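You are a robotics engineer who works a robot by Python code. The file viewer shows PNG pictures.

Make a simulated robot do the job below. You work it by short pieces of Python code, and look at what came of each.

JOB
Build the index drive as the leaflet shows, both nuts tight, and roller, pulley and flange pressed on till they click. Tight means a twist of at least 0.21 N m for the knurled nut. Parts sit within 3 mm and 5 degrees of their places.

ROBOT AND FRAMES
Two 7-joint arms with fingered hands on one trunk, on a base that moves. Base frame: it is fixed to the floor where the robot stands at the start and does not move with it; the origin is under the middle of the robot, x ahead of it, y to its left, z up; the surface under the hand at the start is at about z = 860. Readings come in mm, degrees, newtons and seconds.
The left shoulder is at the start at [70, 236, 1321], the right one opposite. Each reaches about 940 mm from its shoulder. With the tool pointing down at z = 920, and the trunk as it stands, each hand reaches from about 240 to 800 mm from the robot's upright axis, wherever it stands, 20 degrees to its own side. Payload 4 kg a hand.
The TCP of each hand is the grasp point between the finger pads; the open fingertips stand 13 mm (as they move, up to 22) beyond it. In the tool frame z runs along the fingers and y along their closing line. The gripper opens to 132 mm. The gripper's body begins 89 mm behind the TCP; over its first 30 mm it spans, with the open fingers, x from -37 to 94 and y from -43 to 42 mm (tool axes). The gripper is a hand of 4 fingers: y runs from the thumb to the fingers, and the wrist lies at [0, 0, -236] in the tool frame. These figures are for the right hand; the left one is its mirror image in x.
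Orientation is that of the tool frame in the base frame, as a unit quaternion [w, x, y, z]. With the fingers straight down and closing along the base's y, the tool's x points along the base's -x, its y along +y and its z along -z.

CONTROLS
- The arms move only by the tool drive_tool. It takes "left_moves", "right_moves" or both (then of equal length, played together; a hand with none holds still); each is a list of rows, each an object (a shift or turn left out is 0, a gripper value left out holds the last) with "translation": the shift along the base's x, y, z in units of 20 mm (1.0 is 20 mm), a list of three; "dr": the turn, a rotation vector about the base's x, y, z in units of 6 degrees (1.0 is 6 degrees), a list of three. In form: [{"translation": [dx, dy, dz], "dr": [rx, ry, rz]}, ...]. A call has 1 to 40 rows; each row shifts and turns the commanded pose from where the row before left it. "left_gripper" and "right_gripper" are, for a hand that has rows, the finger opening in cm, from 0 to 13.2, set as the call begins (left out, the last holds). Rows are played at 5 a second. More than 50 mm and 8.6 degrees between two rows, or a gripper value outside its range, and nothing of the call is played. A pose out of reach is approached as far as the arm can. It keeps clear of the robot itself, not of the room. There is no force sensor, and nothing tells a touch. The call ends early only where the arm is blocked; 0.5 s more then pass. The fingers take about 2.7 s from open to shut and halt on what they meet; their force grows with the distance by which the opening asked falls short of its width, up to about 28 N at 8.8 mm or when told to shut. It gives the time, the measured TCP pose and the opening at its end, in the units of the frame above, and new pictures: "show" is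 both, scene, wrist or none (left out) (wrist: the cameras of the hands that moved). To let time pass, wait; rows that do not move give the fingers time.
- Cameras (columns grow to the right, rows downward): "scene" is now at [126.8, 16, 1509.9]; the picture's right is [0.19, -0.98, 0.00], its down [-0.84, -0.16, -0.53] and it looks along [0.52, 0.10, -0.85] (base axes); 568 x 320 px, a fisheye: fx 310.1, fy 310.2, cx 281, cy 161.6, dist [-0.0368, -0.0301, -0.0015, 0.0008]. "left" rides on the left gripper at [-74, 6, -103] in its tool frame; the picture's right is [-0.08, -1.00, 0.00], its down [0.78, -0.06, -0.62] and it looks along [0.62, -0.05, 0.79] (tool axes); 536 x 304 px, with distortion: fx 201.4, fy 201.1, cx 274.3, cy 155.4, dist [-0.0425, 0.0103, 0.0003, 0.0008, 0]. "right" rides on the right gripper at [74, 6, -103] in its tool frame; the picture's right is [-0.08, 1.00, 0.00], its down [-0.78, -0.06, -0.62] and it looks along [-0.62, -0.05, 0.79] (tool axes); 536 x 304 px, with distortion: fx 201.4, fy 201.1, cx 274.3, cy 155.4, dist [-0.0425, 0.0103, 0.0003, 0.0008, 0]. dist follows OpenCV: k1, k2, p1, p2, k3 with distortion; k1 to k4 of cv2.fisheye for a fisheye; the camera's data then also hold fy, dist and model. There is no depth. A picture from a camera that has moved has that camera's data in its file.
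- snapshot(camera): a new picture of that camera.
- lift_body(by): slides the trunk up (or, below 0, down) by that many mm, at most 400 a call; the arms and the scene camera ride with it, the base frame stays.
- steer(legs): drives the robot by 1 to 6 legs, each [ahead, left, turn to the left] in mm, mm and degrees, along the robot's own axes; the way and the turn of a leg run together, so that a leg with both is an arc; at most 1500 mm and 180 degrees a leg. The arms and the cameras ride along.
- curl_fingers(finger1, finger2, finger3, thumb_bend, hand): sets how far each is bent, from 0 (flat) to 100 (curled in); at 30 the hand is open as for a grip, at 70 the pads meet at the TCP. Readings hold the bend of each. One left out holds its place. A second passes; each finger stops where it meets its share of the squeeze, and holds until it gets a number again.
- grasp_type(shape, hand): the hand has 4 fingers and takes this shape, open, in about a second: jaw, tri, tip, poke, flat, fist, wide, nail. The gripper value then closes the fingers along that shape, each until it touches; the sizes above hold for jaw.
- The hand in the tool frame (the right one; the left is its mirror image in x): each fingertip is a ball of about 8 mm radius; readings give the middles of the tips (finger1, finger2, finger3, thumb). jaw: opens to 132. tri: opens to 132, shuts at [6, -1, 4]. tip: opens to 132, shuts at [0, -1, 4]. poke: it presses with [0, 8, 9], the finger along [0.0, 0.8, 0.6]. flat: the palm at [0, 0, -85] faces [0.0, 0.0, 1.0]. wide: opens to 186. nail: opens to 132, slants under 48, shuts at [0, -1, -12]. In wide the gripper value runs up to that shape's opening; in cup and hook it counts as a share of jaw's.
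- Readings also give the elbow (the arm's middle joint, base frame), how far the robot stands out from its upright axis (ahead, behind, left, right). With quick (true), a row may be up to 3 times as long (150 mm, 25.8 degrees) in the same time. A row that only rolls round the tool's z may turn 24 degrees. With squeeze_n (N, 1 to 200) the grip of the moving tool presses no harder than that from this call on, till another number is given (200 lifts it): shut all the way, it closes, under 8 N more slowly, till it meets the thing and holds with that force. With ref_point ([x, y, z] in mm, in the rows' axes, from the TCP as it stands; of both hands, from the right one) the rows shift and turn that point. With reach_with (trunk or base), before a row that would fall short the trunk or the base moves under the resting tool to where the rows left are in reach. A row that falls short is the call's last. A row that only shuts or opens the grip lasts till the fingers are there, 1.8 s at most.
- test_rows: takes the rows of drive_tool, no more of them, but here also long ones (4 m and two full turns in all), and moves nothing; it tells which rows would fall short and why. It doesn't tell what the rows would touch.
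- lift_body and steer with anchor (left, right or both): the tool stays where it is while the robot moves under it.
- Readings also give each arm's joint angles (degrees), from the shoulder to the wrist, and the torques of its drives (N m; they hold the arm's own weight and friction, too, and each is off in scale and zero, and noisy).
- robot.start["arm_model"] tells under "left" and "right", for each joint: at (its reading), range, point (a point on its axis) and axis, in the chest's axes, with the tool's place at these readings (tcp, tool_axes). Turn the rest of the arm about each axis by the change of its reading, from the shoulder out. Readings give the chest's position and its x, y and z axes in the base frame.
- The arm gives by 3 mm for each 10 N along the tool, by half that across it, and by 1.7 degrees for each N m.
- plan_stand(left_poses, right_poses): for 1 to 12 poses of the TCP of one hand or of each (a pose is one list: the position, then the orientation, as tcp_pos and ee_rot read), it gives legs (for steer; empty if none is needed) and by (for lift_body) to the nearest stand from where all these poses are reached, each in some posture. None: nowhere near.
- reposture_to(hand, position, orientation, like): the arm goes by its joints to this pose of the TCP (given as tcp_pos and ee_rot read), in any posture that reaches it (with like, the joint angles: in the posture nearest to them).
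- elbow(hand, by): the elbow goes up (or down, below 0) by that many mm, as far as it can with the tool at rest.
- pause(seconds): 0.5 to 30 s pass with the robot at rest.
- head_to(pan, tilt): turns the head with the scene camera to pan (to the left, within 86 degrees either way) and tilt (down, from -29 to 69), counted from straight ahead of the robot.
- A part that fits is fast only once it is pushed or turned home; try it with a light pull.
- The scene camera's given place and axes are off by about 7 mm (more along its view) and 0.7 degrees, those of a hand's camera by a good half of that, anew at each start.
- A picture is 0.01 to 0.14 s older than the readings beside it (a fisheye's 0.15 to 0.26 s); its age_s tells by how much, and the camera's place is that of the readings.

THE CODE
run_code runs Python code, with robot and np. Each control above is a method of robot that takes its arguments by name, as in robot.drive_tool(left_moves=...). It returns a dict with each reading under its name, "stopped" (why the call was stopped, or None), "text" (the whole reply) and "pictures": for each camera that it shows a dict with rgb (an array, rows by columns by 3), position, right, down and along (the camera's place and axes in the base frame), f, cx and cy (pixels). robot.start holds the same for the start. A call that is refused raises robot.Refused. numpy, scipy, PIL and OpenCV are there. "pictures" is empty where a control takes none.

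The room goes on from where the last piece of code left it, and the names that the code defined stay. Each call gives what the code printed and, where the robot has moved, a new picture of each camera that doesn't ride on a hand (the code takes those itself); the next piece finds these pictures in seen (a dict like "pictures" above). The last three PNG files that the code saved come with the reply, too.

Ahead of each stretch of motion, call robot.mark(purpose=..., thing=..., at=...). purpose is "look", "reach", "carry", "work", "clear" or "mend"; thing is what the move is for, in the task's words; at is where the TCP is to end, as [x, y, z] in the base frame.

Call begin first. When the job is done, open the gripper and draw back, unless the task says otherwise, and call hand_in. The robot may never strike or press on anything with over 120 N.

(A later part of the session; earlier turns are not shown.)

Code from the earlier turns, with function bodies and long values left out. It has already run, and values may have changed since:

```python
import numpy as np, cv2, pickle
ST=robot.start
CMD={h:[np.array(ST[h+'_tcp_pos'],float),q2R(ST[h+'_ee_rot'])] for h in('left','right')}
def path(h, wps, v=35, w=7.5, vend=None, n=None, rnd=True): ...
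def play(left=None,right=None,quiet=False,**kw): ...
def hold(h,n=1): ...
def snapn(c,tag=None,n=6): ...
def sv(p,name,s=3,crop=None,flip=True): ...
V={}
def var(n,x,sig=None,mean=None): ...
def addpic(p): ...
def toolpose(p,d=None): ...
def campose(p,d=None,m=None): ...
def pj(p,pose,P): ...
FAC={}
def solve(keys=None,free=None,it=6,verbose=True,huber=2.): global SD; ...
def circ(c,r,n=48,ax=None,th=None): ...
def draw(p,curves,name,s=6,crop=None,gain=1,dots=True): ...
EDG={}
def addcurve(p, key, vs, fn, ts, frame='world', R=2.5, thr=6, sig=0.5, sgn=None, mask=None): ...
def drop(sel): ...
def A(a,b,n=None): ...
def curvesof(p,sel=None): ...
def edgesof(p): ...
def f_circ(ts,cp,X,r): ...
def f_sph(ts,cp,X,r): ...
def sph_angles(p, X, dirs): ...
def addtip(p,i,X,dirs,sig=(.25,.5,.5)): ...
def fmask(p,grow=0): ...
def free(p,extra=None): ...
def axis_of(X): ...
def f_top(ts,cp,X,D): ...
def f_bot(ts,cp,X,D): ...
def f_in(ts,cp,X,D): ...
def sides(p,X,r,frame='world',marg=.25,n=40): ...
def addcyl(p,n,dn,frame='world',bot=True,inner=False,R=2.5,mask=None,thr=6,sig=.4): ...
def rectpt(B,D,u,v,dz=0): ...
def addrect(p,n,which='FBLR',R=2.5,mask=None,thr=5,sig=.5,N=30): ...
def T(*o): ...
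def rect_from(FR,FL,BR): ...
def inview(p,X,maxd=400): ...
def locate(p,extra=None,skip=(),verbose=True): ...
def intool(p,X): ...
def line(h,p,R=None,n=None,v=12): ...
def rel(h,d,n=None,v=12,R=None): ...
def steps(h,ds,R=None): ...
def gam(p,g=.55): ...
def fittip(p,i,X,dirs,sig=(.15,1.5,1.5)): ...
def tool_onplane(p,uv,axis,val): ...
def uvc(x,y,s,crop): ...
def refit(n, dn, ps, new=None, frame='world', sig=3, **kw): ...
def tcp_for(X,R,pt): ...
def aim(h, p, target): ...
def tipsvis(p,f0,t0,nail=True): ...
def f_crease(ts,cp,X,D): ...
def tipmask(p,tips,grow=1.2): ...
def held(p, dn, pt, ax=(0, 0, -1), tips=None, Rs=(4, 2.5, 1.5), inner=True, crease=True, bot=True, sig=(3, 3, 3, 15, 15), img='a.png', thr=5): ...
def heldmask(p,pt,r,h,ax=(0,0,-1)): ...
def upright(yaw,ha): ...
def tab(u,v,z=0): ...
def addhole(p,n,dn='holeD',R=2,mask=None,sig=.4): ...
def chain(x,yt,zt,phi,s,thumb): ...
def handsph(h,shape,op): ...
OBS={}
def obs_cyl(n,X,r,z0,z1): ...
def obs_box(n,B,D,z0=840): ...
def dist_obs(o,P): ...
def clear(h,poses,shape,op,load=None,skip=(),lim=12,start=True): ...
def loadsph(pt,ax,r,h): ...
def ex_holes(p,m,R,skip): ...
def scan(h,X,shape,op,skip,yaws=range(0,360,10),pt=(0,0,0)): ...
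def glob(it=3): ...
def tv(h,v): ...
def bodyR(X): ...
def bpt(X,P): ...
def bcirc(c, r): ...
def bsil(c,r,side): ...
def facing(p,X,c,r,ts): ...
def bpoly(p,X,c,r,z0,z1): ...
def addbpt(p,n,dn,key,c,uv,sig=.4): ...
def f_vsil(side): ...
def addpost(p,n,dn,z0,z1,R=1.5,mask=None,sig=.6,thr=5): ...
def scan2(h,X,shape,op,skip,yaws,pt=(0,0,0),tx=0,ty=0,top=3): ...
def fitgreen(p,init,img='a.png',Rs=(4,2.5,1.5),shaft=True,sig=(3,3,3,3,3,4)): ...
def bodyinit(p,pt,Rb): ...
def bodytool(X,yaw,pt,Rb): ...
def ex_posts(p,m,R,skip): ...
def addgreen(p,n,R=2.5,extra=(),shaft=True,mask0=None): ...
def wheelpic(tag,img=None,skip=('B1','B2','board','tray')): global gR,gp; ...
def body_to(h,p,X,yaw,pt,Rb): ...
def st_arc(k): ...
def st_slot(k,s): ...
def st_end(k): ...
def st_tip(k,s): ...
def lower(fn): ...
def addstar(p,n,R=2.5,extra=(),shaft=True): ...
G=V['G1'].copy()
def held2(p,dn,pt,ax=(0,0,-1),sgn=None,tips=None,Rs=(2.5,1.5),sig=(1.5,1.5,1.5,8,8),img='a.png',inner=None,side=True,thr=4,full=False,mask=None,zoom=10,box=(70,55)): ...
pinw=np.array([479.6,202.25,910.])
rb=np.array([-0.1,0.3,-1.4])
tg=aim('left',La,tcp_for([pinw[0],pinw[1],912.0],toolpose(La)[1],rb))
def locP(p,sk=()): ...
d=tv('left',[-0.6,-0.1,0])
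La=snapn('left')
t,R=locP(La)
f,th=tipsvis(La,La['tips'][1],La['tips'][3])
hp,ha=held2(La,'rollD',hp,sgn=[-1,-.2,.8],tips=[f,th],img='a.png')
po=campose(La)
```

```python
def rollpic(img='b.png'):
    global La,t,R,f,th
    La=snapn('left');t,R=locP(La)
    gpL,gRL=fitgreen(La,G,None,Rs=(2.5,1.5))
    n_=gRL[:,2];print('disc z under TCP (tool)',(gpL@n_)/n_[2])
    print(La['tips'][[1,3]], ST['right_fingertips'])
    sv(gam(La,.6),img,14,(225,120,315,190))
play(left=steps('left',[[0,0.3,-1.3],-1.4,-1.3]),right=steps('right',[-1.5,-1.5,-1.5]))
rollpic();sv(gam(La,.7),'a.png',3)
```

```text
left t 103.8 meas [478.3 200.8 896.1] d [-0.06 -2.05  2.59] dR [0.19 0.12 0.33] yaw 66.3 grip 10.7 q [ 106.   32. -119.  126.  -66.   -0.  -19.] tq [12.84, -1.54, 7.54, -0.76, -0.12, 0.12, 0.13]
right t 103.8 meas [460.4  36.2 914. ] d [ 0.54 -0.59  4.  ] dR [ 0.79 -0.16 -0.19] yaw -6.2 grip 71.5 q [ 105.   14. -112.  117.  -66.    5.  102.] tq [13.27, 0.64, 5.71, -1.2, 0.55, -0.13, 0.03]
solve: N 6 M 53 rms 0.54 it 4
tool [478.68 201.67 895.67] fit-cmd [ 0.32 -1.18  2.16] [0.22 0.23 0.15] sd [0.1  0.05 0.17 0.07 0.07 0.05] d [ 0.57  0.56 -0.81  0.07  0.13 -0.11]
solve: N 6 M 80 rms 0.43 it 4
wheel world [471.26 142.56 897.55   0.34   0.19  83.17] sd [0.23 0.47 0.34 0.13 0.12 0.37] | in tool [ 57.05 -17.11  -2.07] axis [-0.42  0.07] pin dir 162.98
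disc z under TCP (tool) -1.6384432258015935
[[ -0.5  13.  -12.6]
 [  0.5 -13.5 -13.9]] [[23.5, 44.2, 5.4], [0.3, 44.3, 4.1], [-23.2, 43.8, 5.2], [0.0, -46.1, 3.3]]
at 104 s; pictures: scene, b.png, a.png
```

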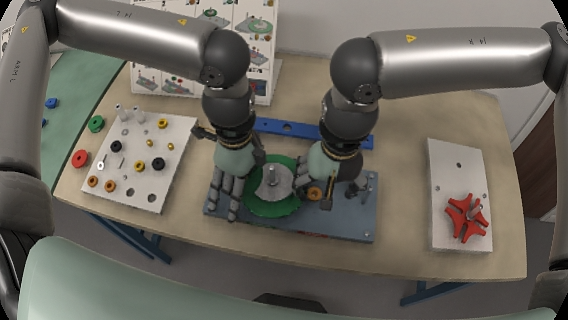

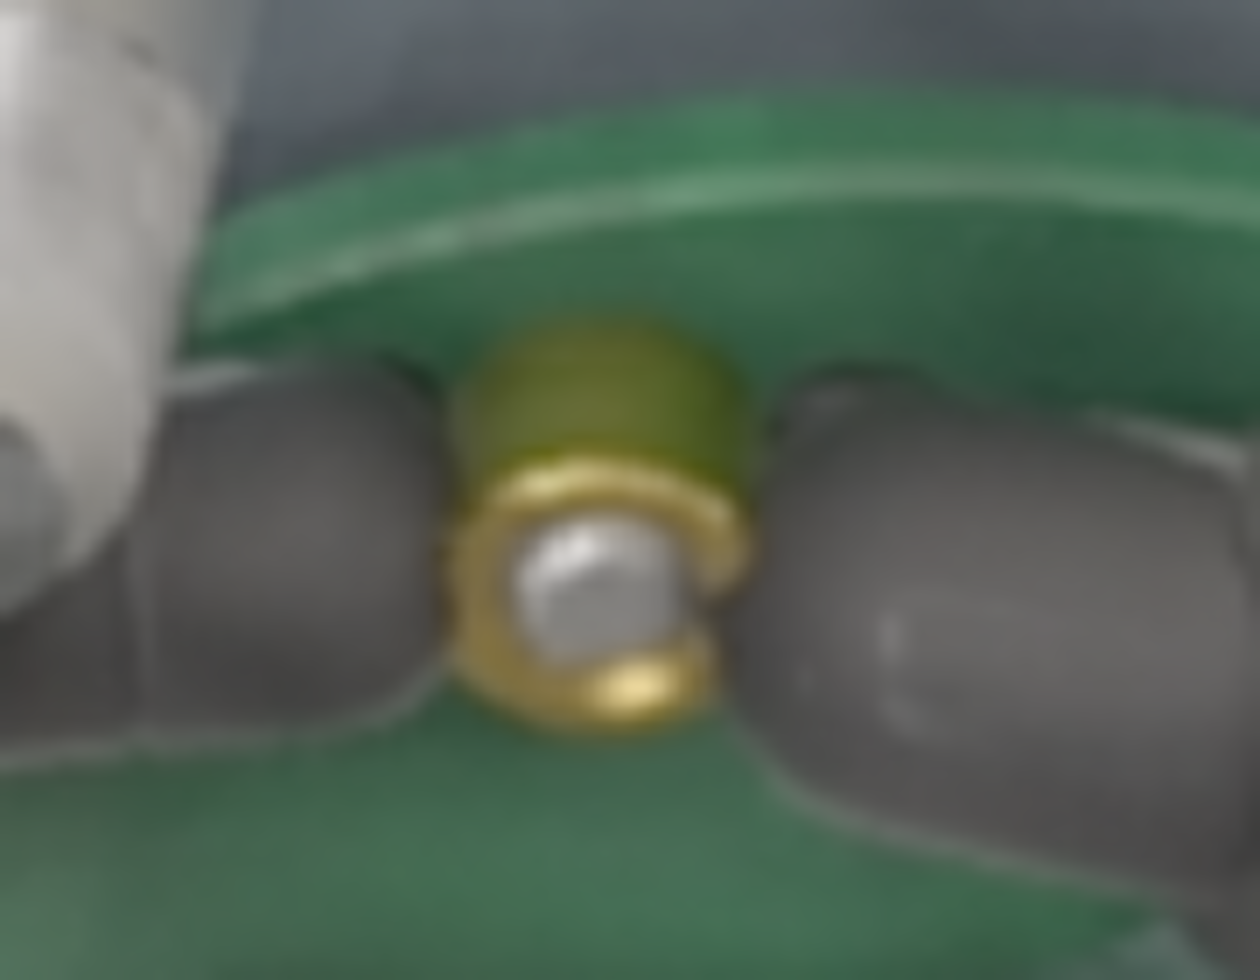

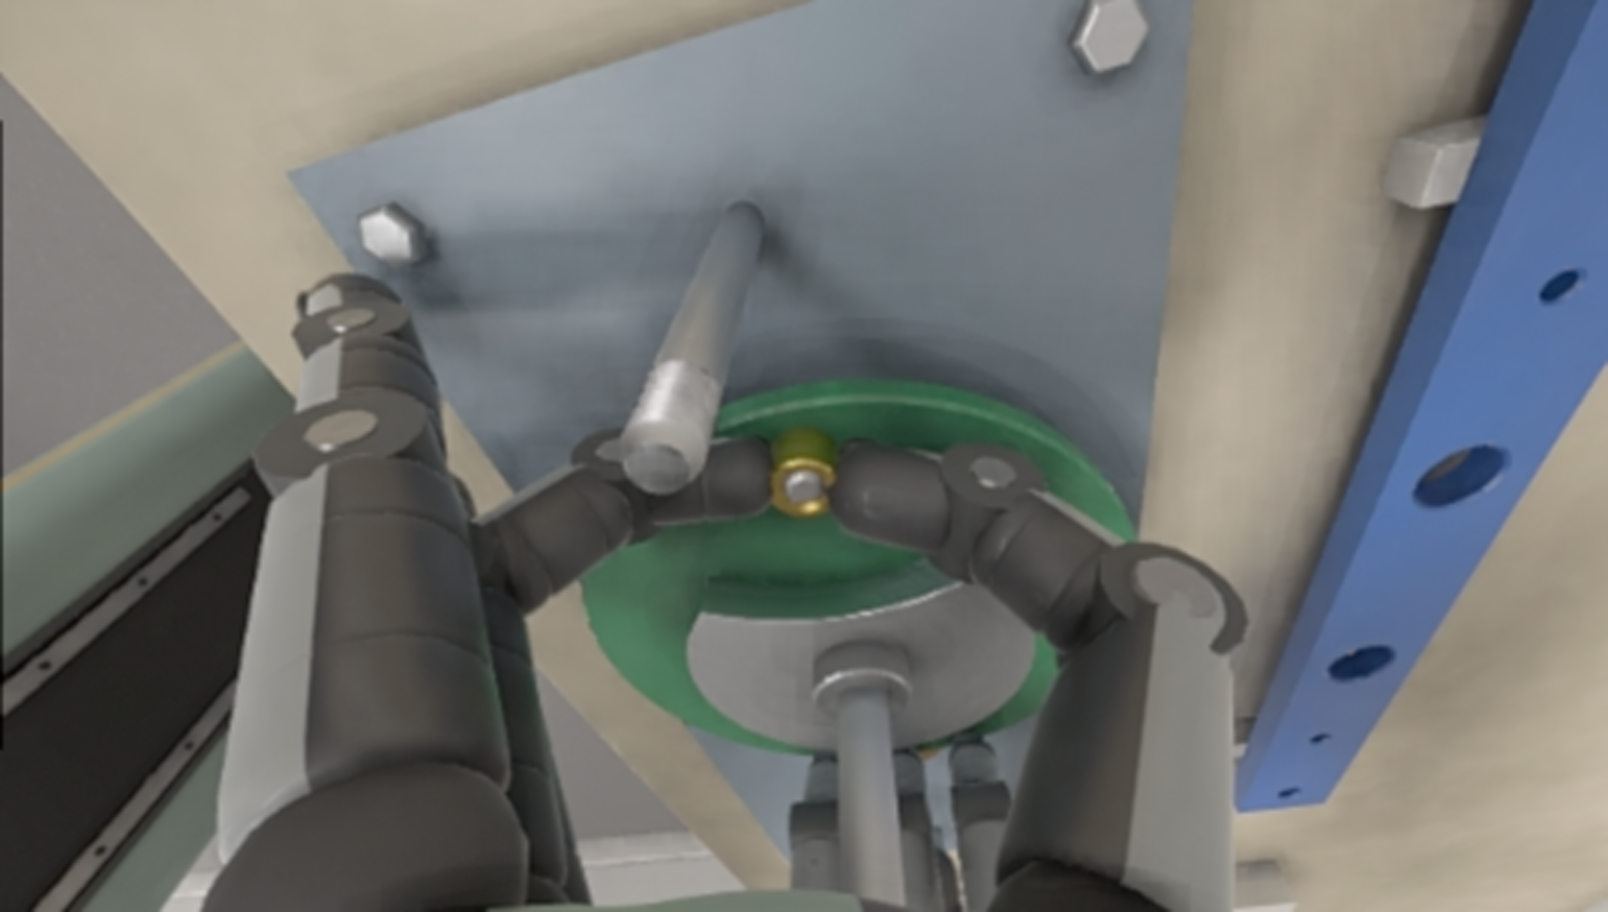

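```python
La_prev=La
play(left=steps('left',[-1.5,-1.5,-1.5,-1.0]),right=steps('right',[-.5,-.5,-.5,0]),squeeze_n=20,left_gripper=0)
rollpic()
```

```text
left t 105.1 meas [478.3 201.3 895.2] d [-0.06 -1.55  7.19] dR [0.1  0.06 0.33] yaw 66.3 grip 11.6 q [ 106.   32. -119.  125.  -66.   -1.  -19.] tq [9.31, -1.93, 4.84, -0.39, 0.46, -0.02, 0.09]
right t 105.1 meas [460.5  36.5 914.2] d [ 0.64 -0.29  5.7 ] dR [ 1.13 -0.29 -0.19] yaw -6.2 grip 71.5 q [ 105.   14. -112.  117.  -66.    4.  102.] tq [12.37, 0.17, 4.83, -2.33, 0.85, -0.28, 0.02]
solve: N 6 M 49 rms 0.47 it 3
tool [478.71 201.87 894.16] fit-cmd [ 0.36 -0.97  6.15] [0.18 0.17 0.19] sd [0.1  0.05 0.16 0.06 0.07 0.05] d [ 0.27  0.68 -0.8   0.09  0.12 -0.13]
solve: N 6 M 81 rms 0.48 it 5
wheel world [471.2  142.56 897.51   0.32   0.95  83.06] sd [0.22 0.46 0.33 0.12 0.12 0.37] | in tool [ 57.29 -17.06  -3.51] axis [-1.09  0.32] pin dir 163.14
disc z under TCP (tool) -2.325992892368173
[[ -0.5  13.  -12.6]
 [  0.4 -12.4 -14.1]] [[23.5, 44.2, 5.4], [0.3, 44.3, 4.1], [-23.2, 43.8, 5.2], [0.0, -46.1, 3.3]]
at 105 s; pictures: scene, b.png
```

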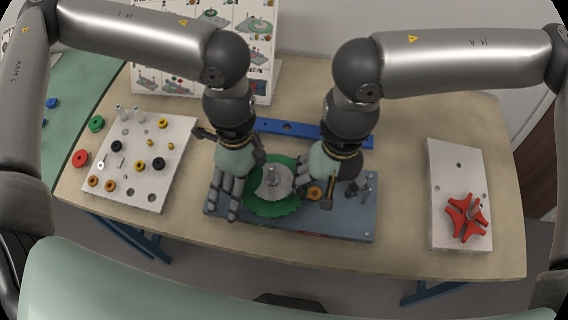

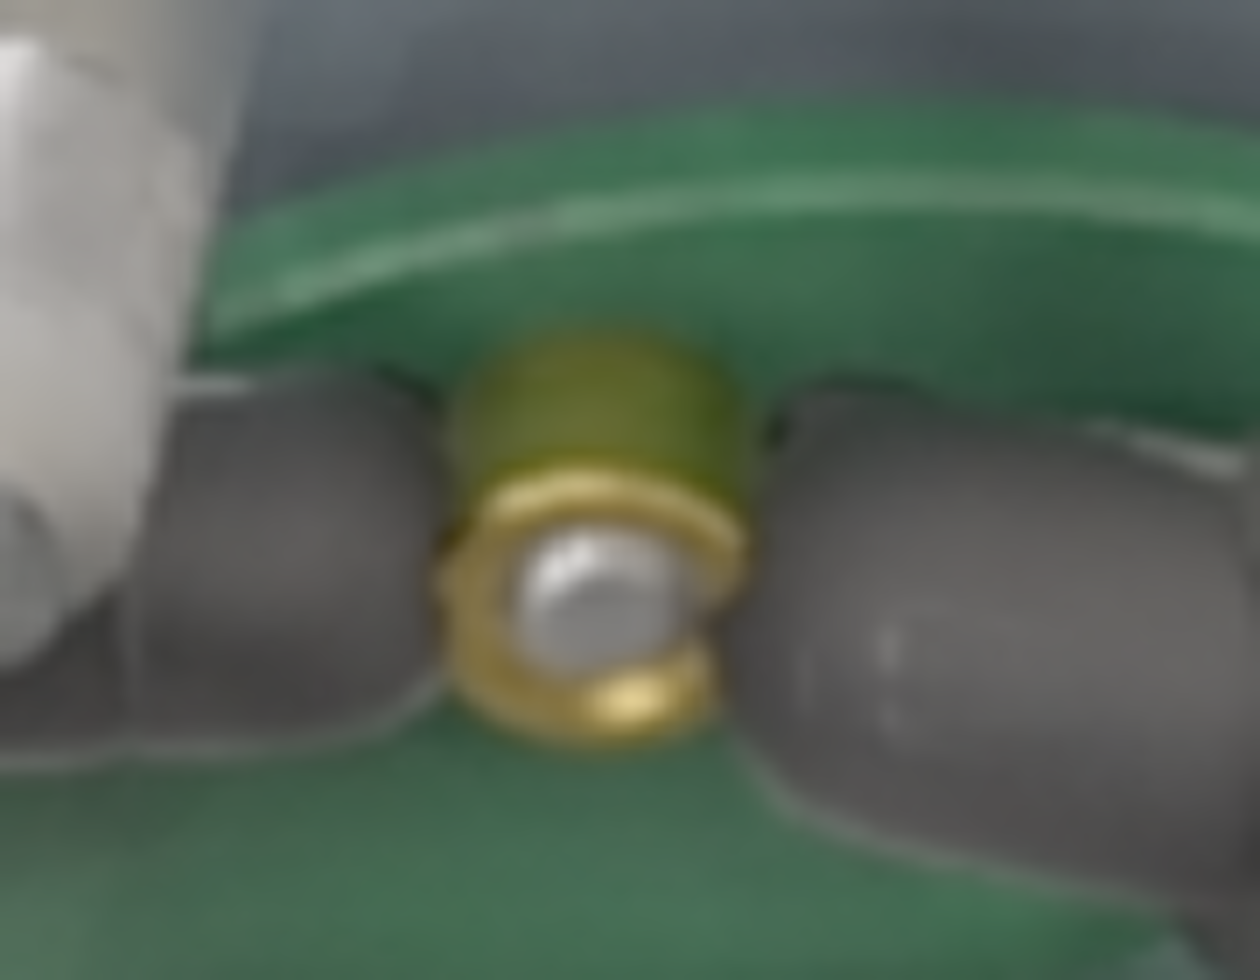

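```python
def rollgap(p,img='a.png',rp=60.1):
    X=V['G%d'%p['id']];po=campose(p)
    n='rg%d'%p['id'];var(n,[0,12.],[3,3])  # tangential offset, top height
    def ft(ts,cp,x): return bpt(X,np.c_[rp+7*np.cos(ts),x[0]+7*np.sin(ts),0*ts+x[1]])
    def fb(ts,cp,x): return bpt(X,np.c_[rp+7*np.cos(ts),x[0]+7*np.sin(ts),0*ts+x[1]-10.35])
    for Rr in(2.5,1.5):
        addcurve(p,'c:'+n+':t',[n],ft,np.radians(np.linspace(125,205,10)),R=Rr,sgn=[-1,-.2,.8],thr=3)
        addcurve(p,'c:'+n+':b',[n],fb,np.radians(np.linspace(-65,35,12)),R=Rr,sgn=[-1,-.2,.8],thr=3)
        solve([k for k in FAC if n in FAC[k][0]],free={n},verbose=False)
    print('roller: tangential, top over disc',V[n],SD[n])
    c=pj(p,po,bpt(X,[rp,V[n][0],V[n][1]]))[0];ts=A(0,360,36)
    if img: draw(gam(p,.6),[np.vstack([e for k,e in EDG.items() if k[1]==p['id'] and n in k[2]]),np.vstack(curvesof(p,lambda k:n in k)),pj(p,po,bpt(X,np.c_[rp+7*np.cos(ts),V[n][0]+7*np.sin(ts),0*ts]))],img,20,(c[0]-30,c[1]-32,c[0]+30,c[1]+18))
    drop(lambda k:k[0]==p['id'] and n in k[1])
rollgap(La_prev,'b.png');rollgap(La)
```

```text
roller: tangential, top over disc [ 0.04 12.68] [0.2  0.15]
roller: tangential, top over disc [ 0.28 12.6 ] [0.2  0.14]
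at 105 s; pictures: b.png, a.png
```

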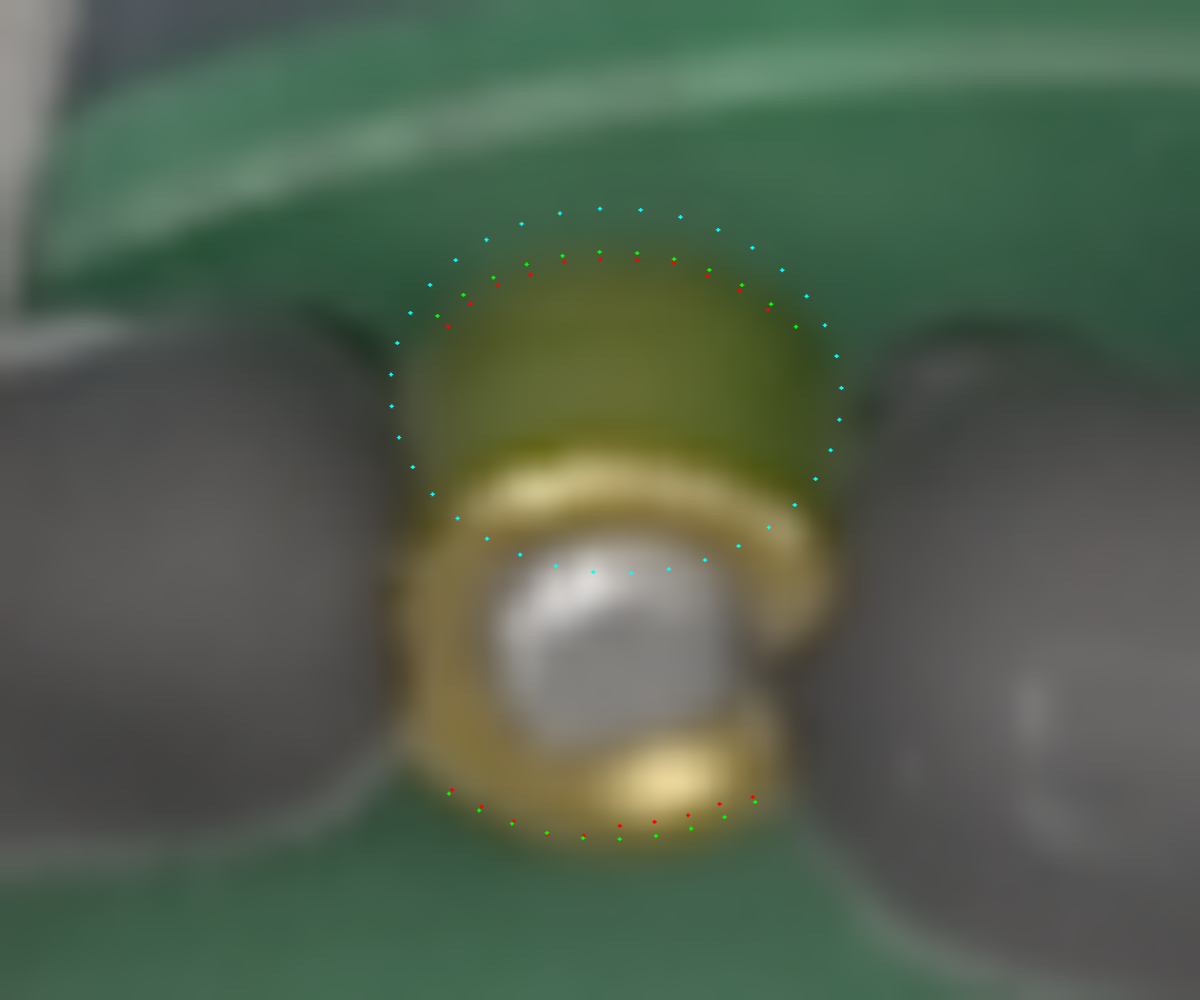

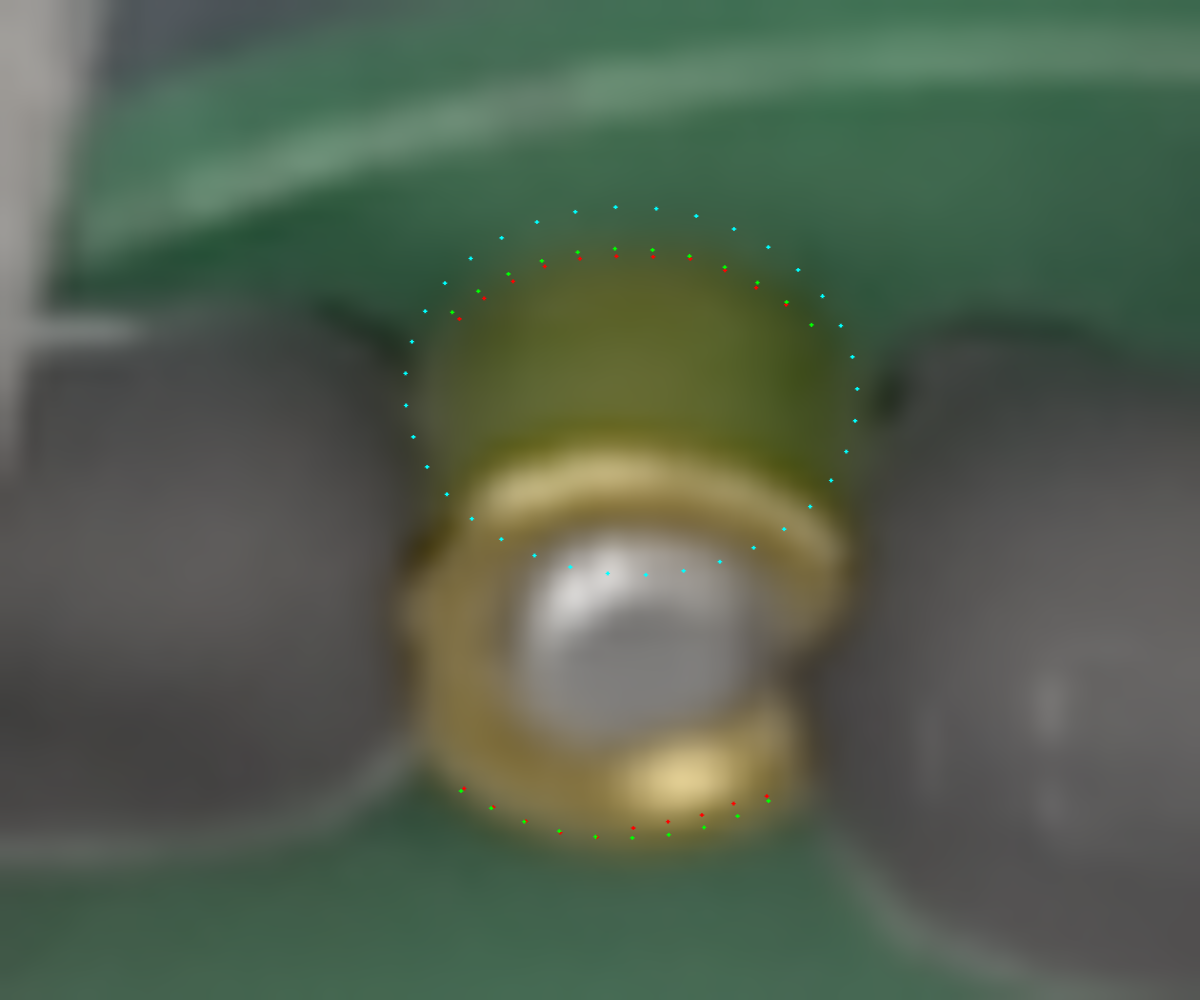

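```python
robot.mark(purpose='work',thing='roller (light pull)',at=[478.7,201.9,900])
play(left=steps('left',[3,3.5,3,2,1.5]),right=steps('right',[1.5,2,1.5,0.3,0]))
rollpic();rollgap(La)
```

```text
left t 107.3 meas [478.4 199.9 898.9] d [ 0.04 -2.95 -2.11] dR [0.1  0.06 0.08] yaw 66.1 grip 8.7 q [ 106.   33. -119.  126.  -66.    0.  -18.] tq [15.56, -0.29, 9.29, -1.67, -1.0, -0.23, 0.16]
right t 107.3 meas [460.5  35.9 913.5] d [ 0.64 -0.89 -0.3 ] dR [ 0.11 -0.01 -0.07] yaw -6.1 grip 72.7 q [ 105.   13. -112.  117.  -67.    5.  102.] tq [16.07, 1.38, 7.09, -2.39, 0.39, -0.46, 0.02]
solve: N 6 M 33 rms 0.33 it 3
tool [478.51 200.11 898.98] fit-cmd [ 0.15 -2.73 -2.03] [0.11 0.06 0.13] sd [0.16 0.22 0.17 0.07 0.08 0.07] d [ 0.21  0.42 -0.14  0.02 -0.04  0.06]
solve: N 6 M 83 rms 0.47 it 5
wheel world [470.27 140.85 897.88  -0.56  -1.55  82.04] sd [0.22 0.47 0.34 0.12 0.12 0.39] | in tool [ 57.53 -16.45   0.99] axis [ 1.57 -0.01] pin dir 164.08
disc z under TCP (tool) -0.5859318551991461
[[  0.   11.4 -11. ]
 [ -0.4 -13.9 -12.9]] [[23.0, 45.6, 5.1], [0.3, 45.0, 6.1], [-23.0, 45.0, 3.7], [0.0, -46.1, 3.3]]
roller: tangential, top over disc [ 0.07 12.72] [0.19 0.14]
at 107 s; pictures: scene, b.png, a.png
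```

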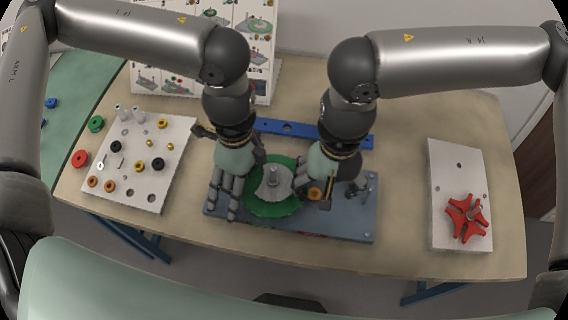

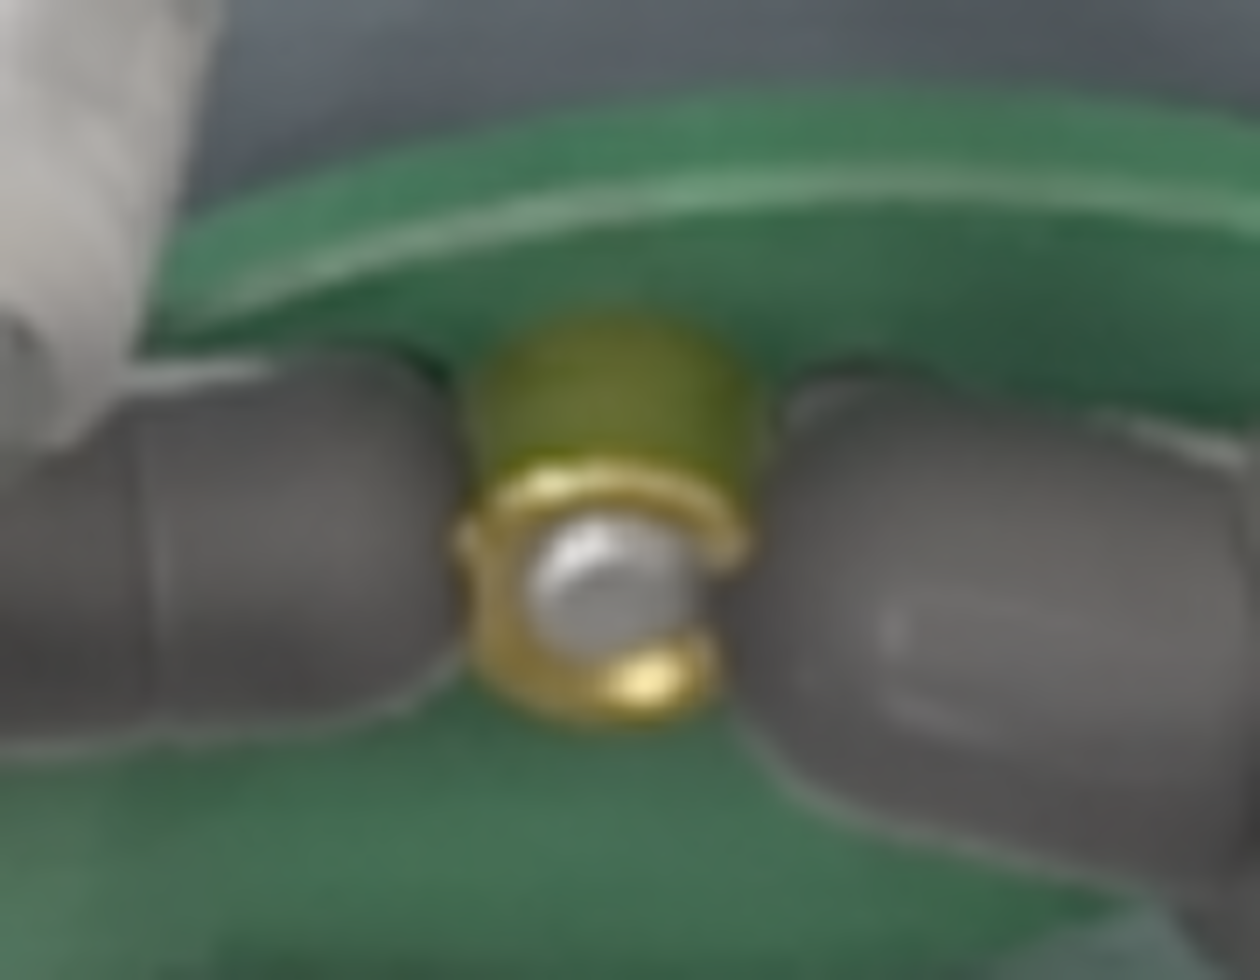

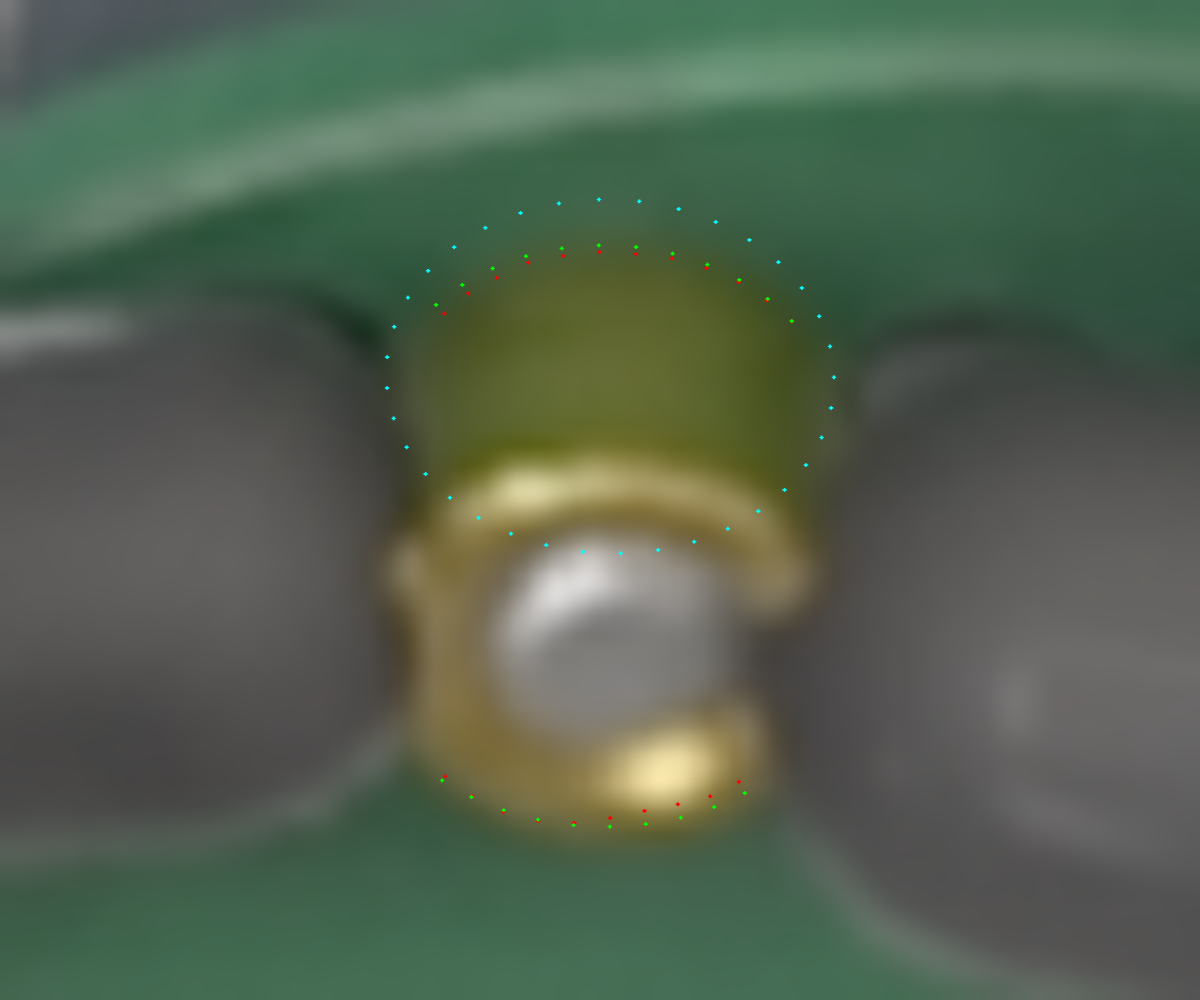

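```python
robot.mark(purpose='work',thing='roller (press home)',at=[478.7,201.9,898])
play(left=steps('left',[[0,0.5,0],[0,0.5,0.7],[0,0.3,1.0]]),left_gripper=1.6,squeeze_n=20)
rollpic();rollgap(La,None)
X=V['G%d'%La['id']];print('pin in tool',intool(La,bpt(X,[60.1,0,12.6])[0]))
```

```text
left t 109.0 meas [480.3 202.8 902.5] d [ 1.94 -1.35 -0.21] dR [ 0.16 -0.03  0.17] yaw 66.2 grip 16.0 q [ 107.   33. -119.  126.  -66.    0.  -19.] tq [14.51, -1.24, 9.67, -0.97, -0.14, -0.05, 0.1]
solve: N 6 M 51 rms 0.46 it 4
tool [479.62 203.5  901.95] fit-cmd [ 1.26 -0.65 -0.75] [0.14 0.1  0.13] sd [0.11 0.06 0.15 0.07 0.08 0.05] d [-0.84  0.61  0.1   0.08  0.14 -0.08]
solve: N 6 M 90 rms 0.42 it 4
wheel world [470.82 142.32 897.45   0.37   0.06  82.59] sd [0.21 0.44 0.33 0.11 0.12 0.34] | in tool [ 59.51 -16.72   4.37] axis [-0.3  -0.17] pin dir 163.55
disc z under TCP (tool) 4.630784609738775
[[ -0.3  16.4 -10.9]
 [ -0.5 -18.1 -12.8]] [[23.0, 45.6, 5.1], [0.1, 44.6, 4.8], [-22.7, 44.1, 5.4], [0.0, -46.1, 3.3]]
roller: tangential, top over disc [-0.03 12.85] [0.19 0.15]
pin in tool [ 1.81  0.27 -7.98]
at 109 s; pictures: scene, b.png
```

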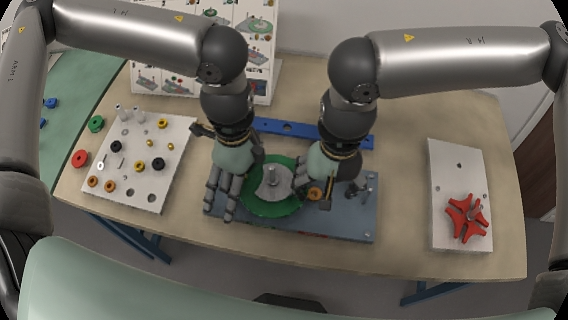

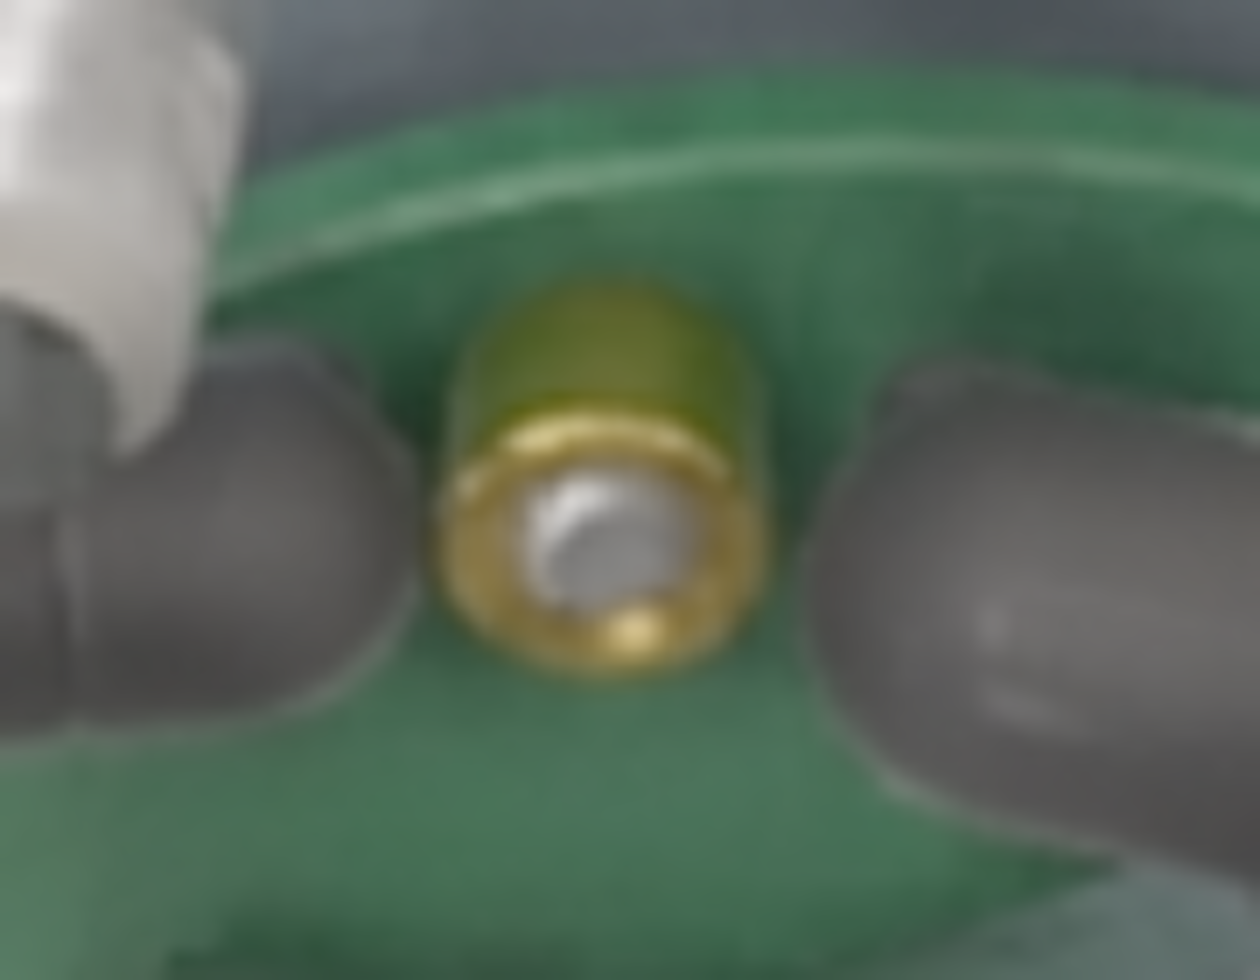

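```python
d=tv('left',[1.3,0.3,0])
play(left=steps('left',[d*.5,d*.5+[0,0,-.4],0,0,0,0,0]),left_gripper=0,squeeze_n=25)
play(left=steps('left',[-2,-2.5,-2.5,-2,-1.5,-1,0]),right=steps('right',[-1.2,-1.5,-1.5,-1.3,-1,-.7,0]))
rollpic();rollgap(La)
```

```text
left t 111.5 meas [479.4 202.6 902.6] d [ 1.85 -0.48  0.29] dR [0.1  0.06 0.17] yaw 66.2 grip 7.6 q [ 107.   33. -119.  126.  -66.    0.  -18.] tq [14.56, -1.63, 10.3, -0.83, 0.0, -0.06, 0.13]
left t 113.2 meas [478.  202.1 898.9] d [ 0.45 -0.98  8.09] dR [-0.07 -0.32  0.17] yaw 66.2 grip 11.6 q [ 106.   33. -119.  126.  -66.   -0.  -19.] tq [7.99, -2.97, 4.29, 0.25, 0.9, 0.12, 0.15]
right t 113.2 meas [459.3  38.7 912.8] d [-0.56  1.91  6.2 ] dR [ 1.36 -0.3  -0.07] yaw -6.1 grip 71.4 q [ 105.   14. -112.  117.  -66.    4.  102.] tq [11.86, -0.54, 3.78, -1.73, 0.67, -0.19, 0.04]
solve: N 6 M 28 rms 0.28 it 3
tool [478.79 201.94 898.82] fit-cmd [ 1.24 -1.14  8.01] [-0.09 -0.4   0.23] sd [0.17 0.26 0.17 0.07 0.09 0.07] d [ 0.34  0.07  0.07  0.03 -0.01  0.04]
solve: N 6 M 87 rms 0.46 it 5
wheel world [470.23 140.98 897.77   0.1    0.76  82.96] sd [0.21 0.46 0.33 0.12 0.12 0.37] | in tool [ 59.24 -16.72   1.08] axis [-0.82 -0.19] pin dir 163.26
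disc z under TCP (tool) 1.8697840041309006
[[ -0.1  13.2 -12.9]
 [  0.  -14.1 -14.4]] [[23.4, 44.5, 5.0], [0.8, 44.5, 4.9], [-22.7, 44.1, 5.4], [0.0, -46.1, 3.3]]
roller: tangential, top over disc [-0.27 12.67] [0.2  0.16]
at 113 s; pictures: scene, b.png, a.png
```

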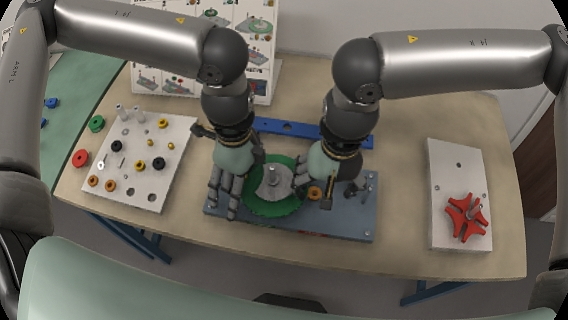

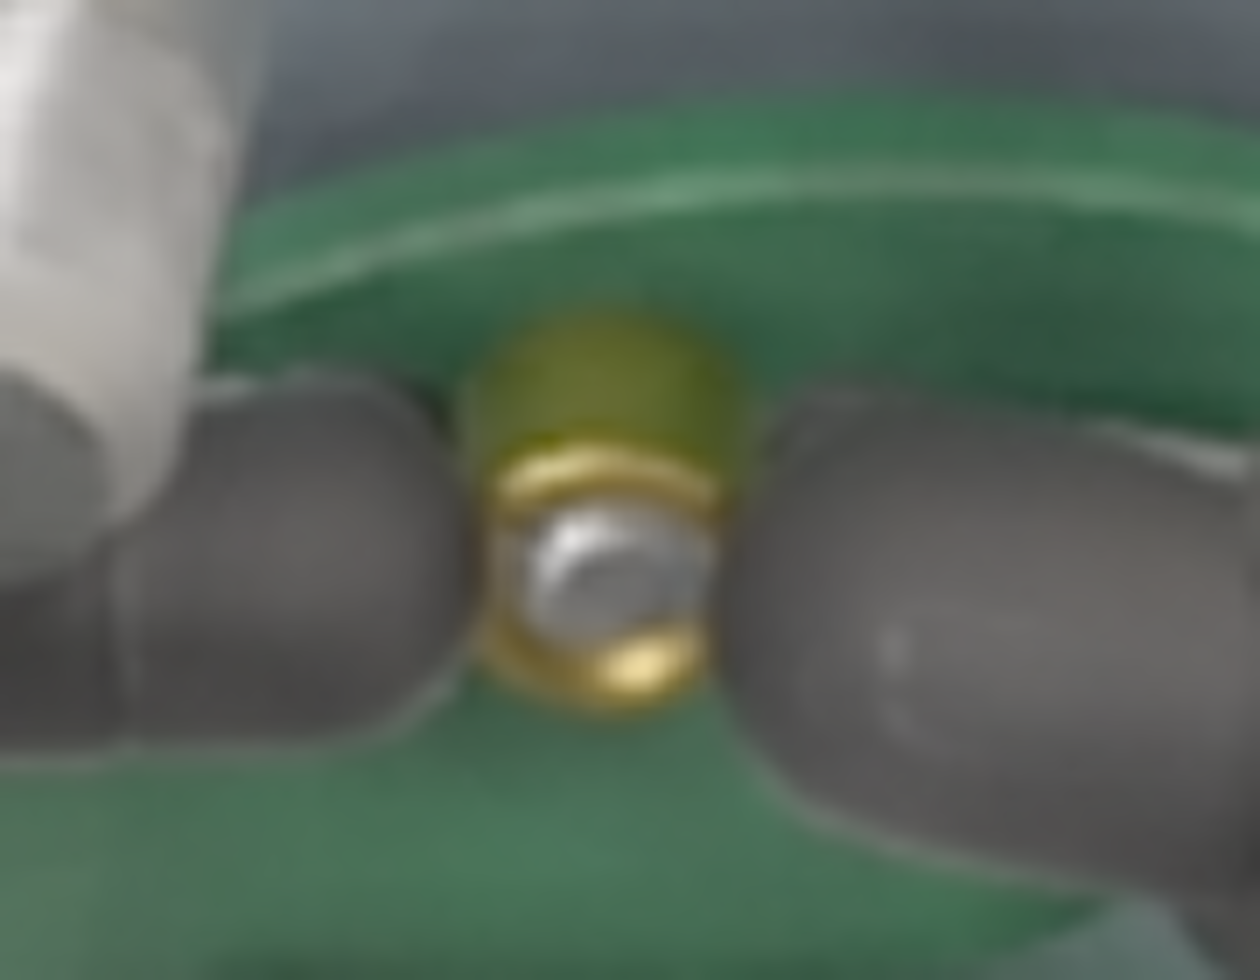

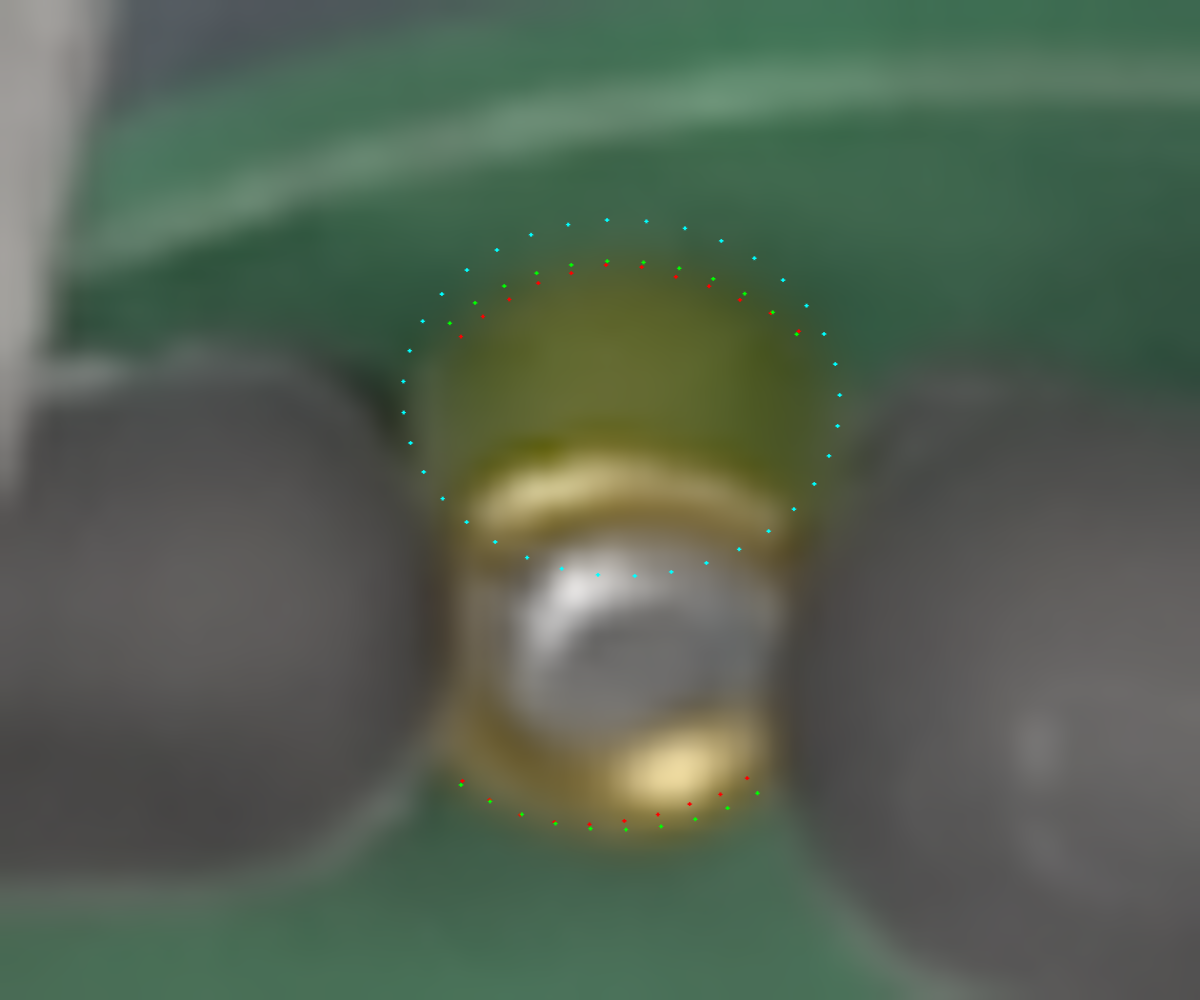

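```python
print(V['StD'],V['St0'],V['tubeD'],{k:OBS[k] for k in('tubeA','tubeB','rdisc','rshaft')})
robot.mark(purpose='clear',thing='roller',at=[478.5,202.5,985])
play(left=steps('left',[3,4,3,1]),right=steps('right',[2,3,2.5,2]))
obs_cyl('roller',bpt(V['G%d'%La['id']],[60.1,0,0])[0],7,898,911)
cl=CMD['left'][0];cr=CMD['right'][0]
WL=hold('left',3)+path('left',[(cl+[0,0,15],None),(cl+[2,4,80],None)],v=25)
WR=path('right',[(cr+[0,0,60],None)],v=15)
clear('left',WL,'nail',26,skip=('roller',));clear('right',WR,'jaw',72)
play(left=WL,right=hold('right',len(WL)-len(WR))+WR,left_gripper=3.0)
```

```text
[84.85 43.55  7.51 24.96 60.42  8.68 54.57 12.    4.    5.92] [ 416.19 -287.09  905.2    -0.02    0.06   13.99] [10.  52.   4.8] {'tubeA': ('c', array([638.15, 565.03]), 10, 860, np.float64(926.1132005674522)), 'tubeB': ('c', array([631.92, 505.14]), 10, 860, np.float64(927.7635806313156)), 'rdisc': ('c', array([ 415.69, -286.96]), 62, 880, 907), 'rshaft': ('c', array([ 415.69, -286.96]), 6, 880, 961)}
left t 114.5 meas [478.6 202.4 900.7] d [ 1.05 -0.68 -1.11] dR [ 0.06 -0.1   0.17] yaw 66.2 grip 7.4 q [ 107.   33. -118.  126.  -67.    0.  -18.] tq [14.2, -1.68, 9.31, -1.02, -0.33, -0.05, 0.13]
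right t 114.5 meas [459.5  37.4 916.1] d [-0.36  0.61  0.  ] dR [ 0.23 -0.01 -0.07] yaw -6.1 grip 74.2 q [ 105.   13. -112.  117.  -67.    5.  102.] tq [16.45, 0.82, 6.99, -2.71, 0.19, -0.27, 0.03]
clearance {'gdisc': (np.float64(6.2), 0, [0.0, -23.0, -12.0]), 'gcam': (np.float64(6.4), 0, [0.0, -23.0, -12.0])}
clearance {'studR': (np.float64(10.2), 0, [0.0, -55.0, -43.0]), 'gdisc': (np.float64(5.1), 0, [0.0, 44.0, 5.0]), 'gcam': (np.float64(9.6), 0, [0.0, 46.0, -0.0])}
left t 117.7 meas [482.1 207.5 981.9] d [2.55 0.42 0.09] dR [-0.1  -0.06  0.17] yaw 66.2 grip 30.3 q [ 116.   36. -113.  129.  -71.   11.  -17.] tq [14.36, -1.55, 9.59, -2.65, -0.18, 0.07, 0.09]
right t 117.7 meas [459.4  36.8 975.2] d [-0.46  0.01 -0.9 ] dR [ 0.11 -0.01 -0.07] yaw -6.1 grip 72.8 q [ 111.   15. -107.  119.  -70.   12.  104.] tq [16.06, 1.33, 7.2, -3.3, 0.21, -0.24, 0.06]
at 118 s; pictures: scene
```

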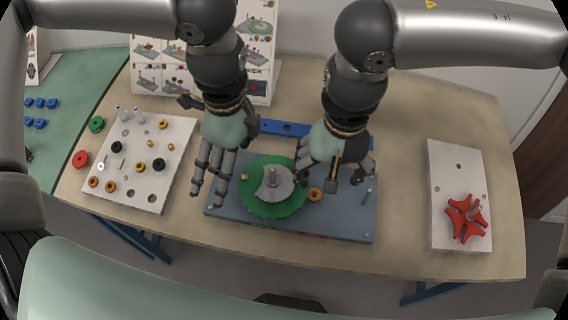

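```python
La=snapn('left');t,R=locP(La);fitgreen(La,G,None,Rs=(2.5,1.5));rollgap(La,'a.png')
Ra=snapn('right');locP(Ra,sk=('B2',));fitgreen(Ra,G,'b.png',Rs=(2.5,1.5))
St=V['St0'];XB=np.array([631.92,505.14,927.])
scan2('left',XB+[0,0,-22],'nail',30,['tubeB'],range(54,125,10),top=3)
scan2('right',St[:3],'jaw',112,['rdisc'],[14,104],top=3)
```

```text
solve: N 6 M 69 rms 0.47 it 3
tool [480.85 207.18 981.24] fit-cmd [ 1.3   0.1  -0.57] [-0.06 -0.06  0.18] sd [0.19 0.14 0.26 0.06 0.08 0.05] d [-0.56  0.01 -0.6   0.02  0.01  0.02]
solve: N 6 M 76 rms 0.50 it 6
wheel world [470.94 142.86 898.95  -0.04   0.01  82.93] sd [0.2  0.35 0.48 0.18 0.2  0.36] | in tool [ 62.8  -16.8   82.34] axis [ 0.04 -0.03] pin dir 163.26
roller: tangential, top over disc [-0.47 13.33] [0.51 0.52]
solve: N 6 M 77 rms 0.25 it 3
tool [459.67  37.02 975.02] fit-cmd [-0.19  0.23 -1.08] [ 0.1   0.04 -0.17] sd [0.13 0.23 0.18 0.06 0.08 0.04] d [ 0.1   0.26 -0.43  0.01 -0.01 -0.06]
solve: N 6 M 54 rms 0.53 it 6
wheel world [470.34 141.01 899.75  -0.31   0.59  81.88] sd [0.25 0.66 1.07 0.16 0.33 0.47] | in tool [  0.5  104.41  75.45] axis [0.43 0.65] pin dir 91.95
54 [('17.6', 'nutA', [23.0, 101.0, -11.0]), ('31.3', 'tubeA', [-23.0, 65.0, -46.0]), ('32.0', 'tray', [0.0, -25.0, -12.0])]
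64 [('18.4', 'nutA', [23.0, 101.0, -11.0]), ('30.6', 'rail1', [23.0, 101.0, -11.0]), ('32.0', 'tray', [0.0, -25.0, -12.0])]
74 [('17.6', 'nutA', [-23.0, 101.0, -11.0]), ('29.0', 'rail1', [23.0, 101.0, -11.0]), ('32.0', 'tray', [0.0, -25.0, -12.0])]
84 [('17.6', 'nutA', [-23.0, 101.0, -11.0]), ('32.0', 'tray', [0.0, -25.0, -12.0]), ('33.8', 'rail1', [23.0, 101.0, -11.0])]
94 [('21.1', 'nutA', [-23.0, 101.0, -11.0]), ('26.5', 'oil2', [23.0, 101.0, -11.0]), ('29.1', 'rail1', [-23.0, 101.0, -11.0])]
104 [('16.0', 'oil2', [23.0, 101.0, -11.0]), ('30.0', 'rail1', [-23.0, 101.0, -11.0]), ('32.0', 'tray', [0.0, -25.0, -12.0])]
114 [('12.4', 'oil2', [23.0, 101.0, -11.0]), ('32.0', 'tray', [0.0, -25.0, -12.0]), ('32.8', 'tubeA', [0.0, -46.0, -21.0])]
124 [('16.6', 'oil2', [23.0, 101.0, -11.0]), ('25.0', 'tubeA', [0.0, -46.0, -21.0]), ('28.0', 'oil1', [23.0, 101.0, -11.0])]
14 [('8.3', 'board', [0.0, -66.0, 4.0]), ('20.0', 'rshaft', [0.0, -28.0, -82.0]), ('32.6', 'table', [0.0, -66.0, 4.0])]
104 [('8.3', 'board', [0.0, -66.0, 4.0]), ('20.1', 'rshaft', [0.0, -28.0, -82.0]), ('32.6', 'table', [0.0, -66.0, 4.0])]
at 118 s; pictures: a.png, b.png
```

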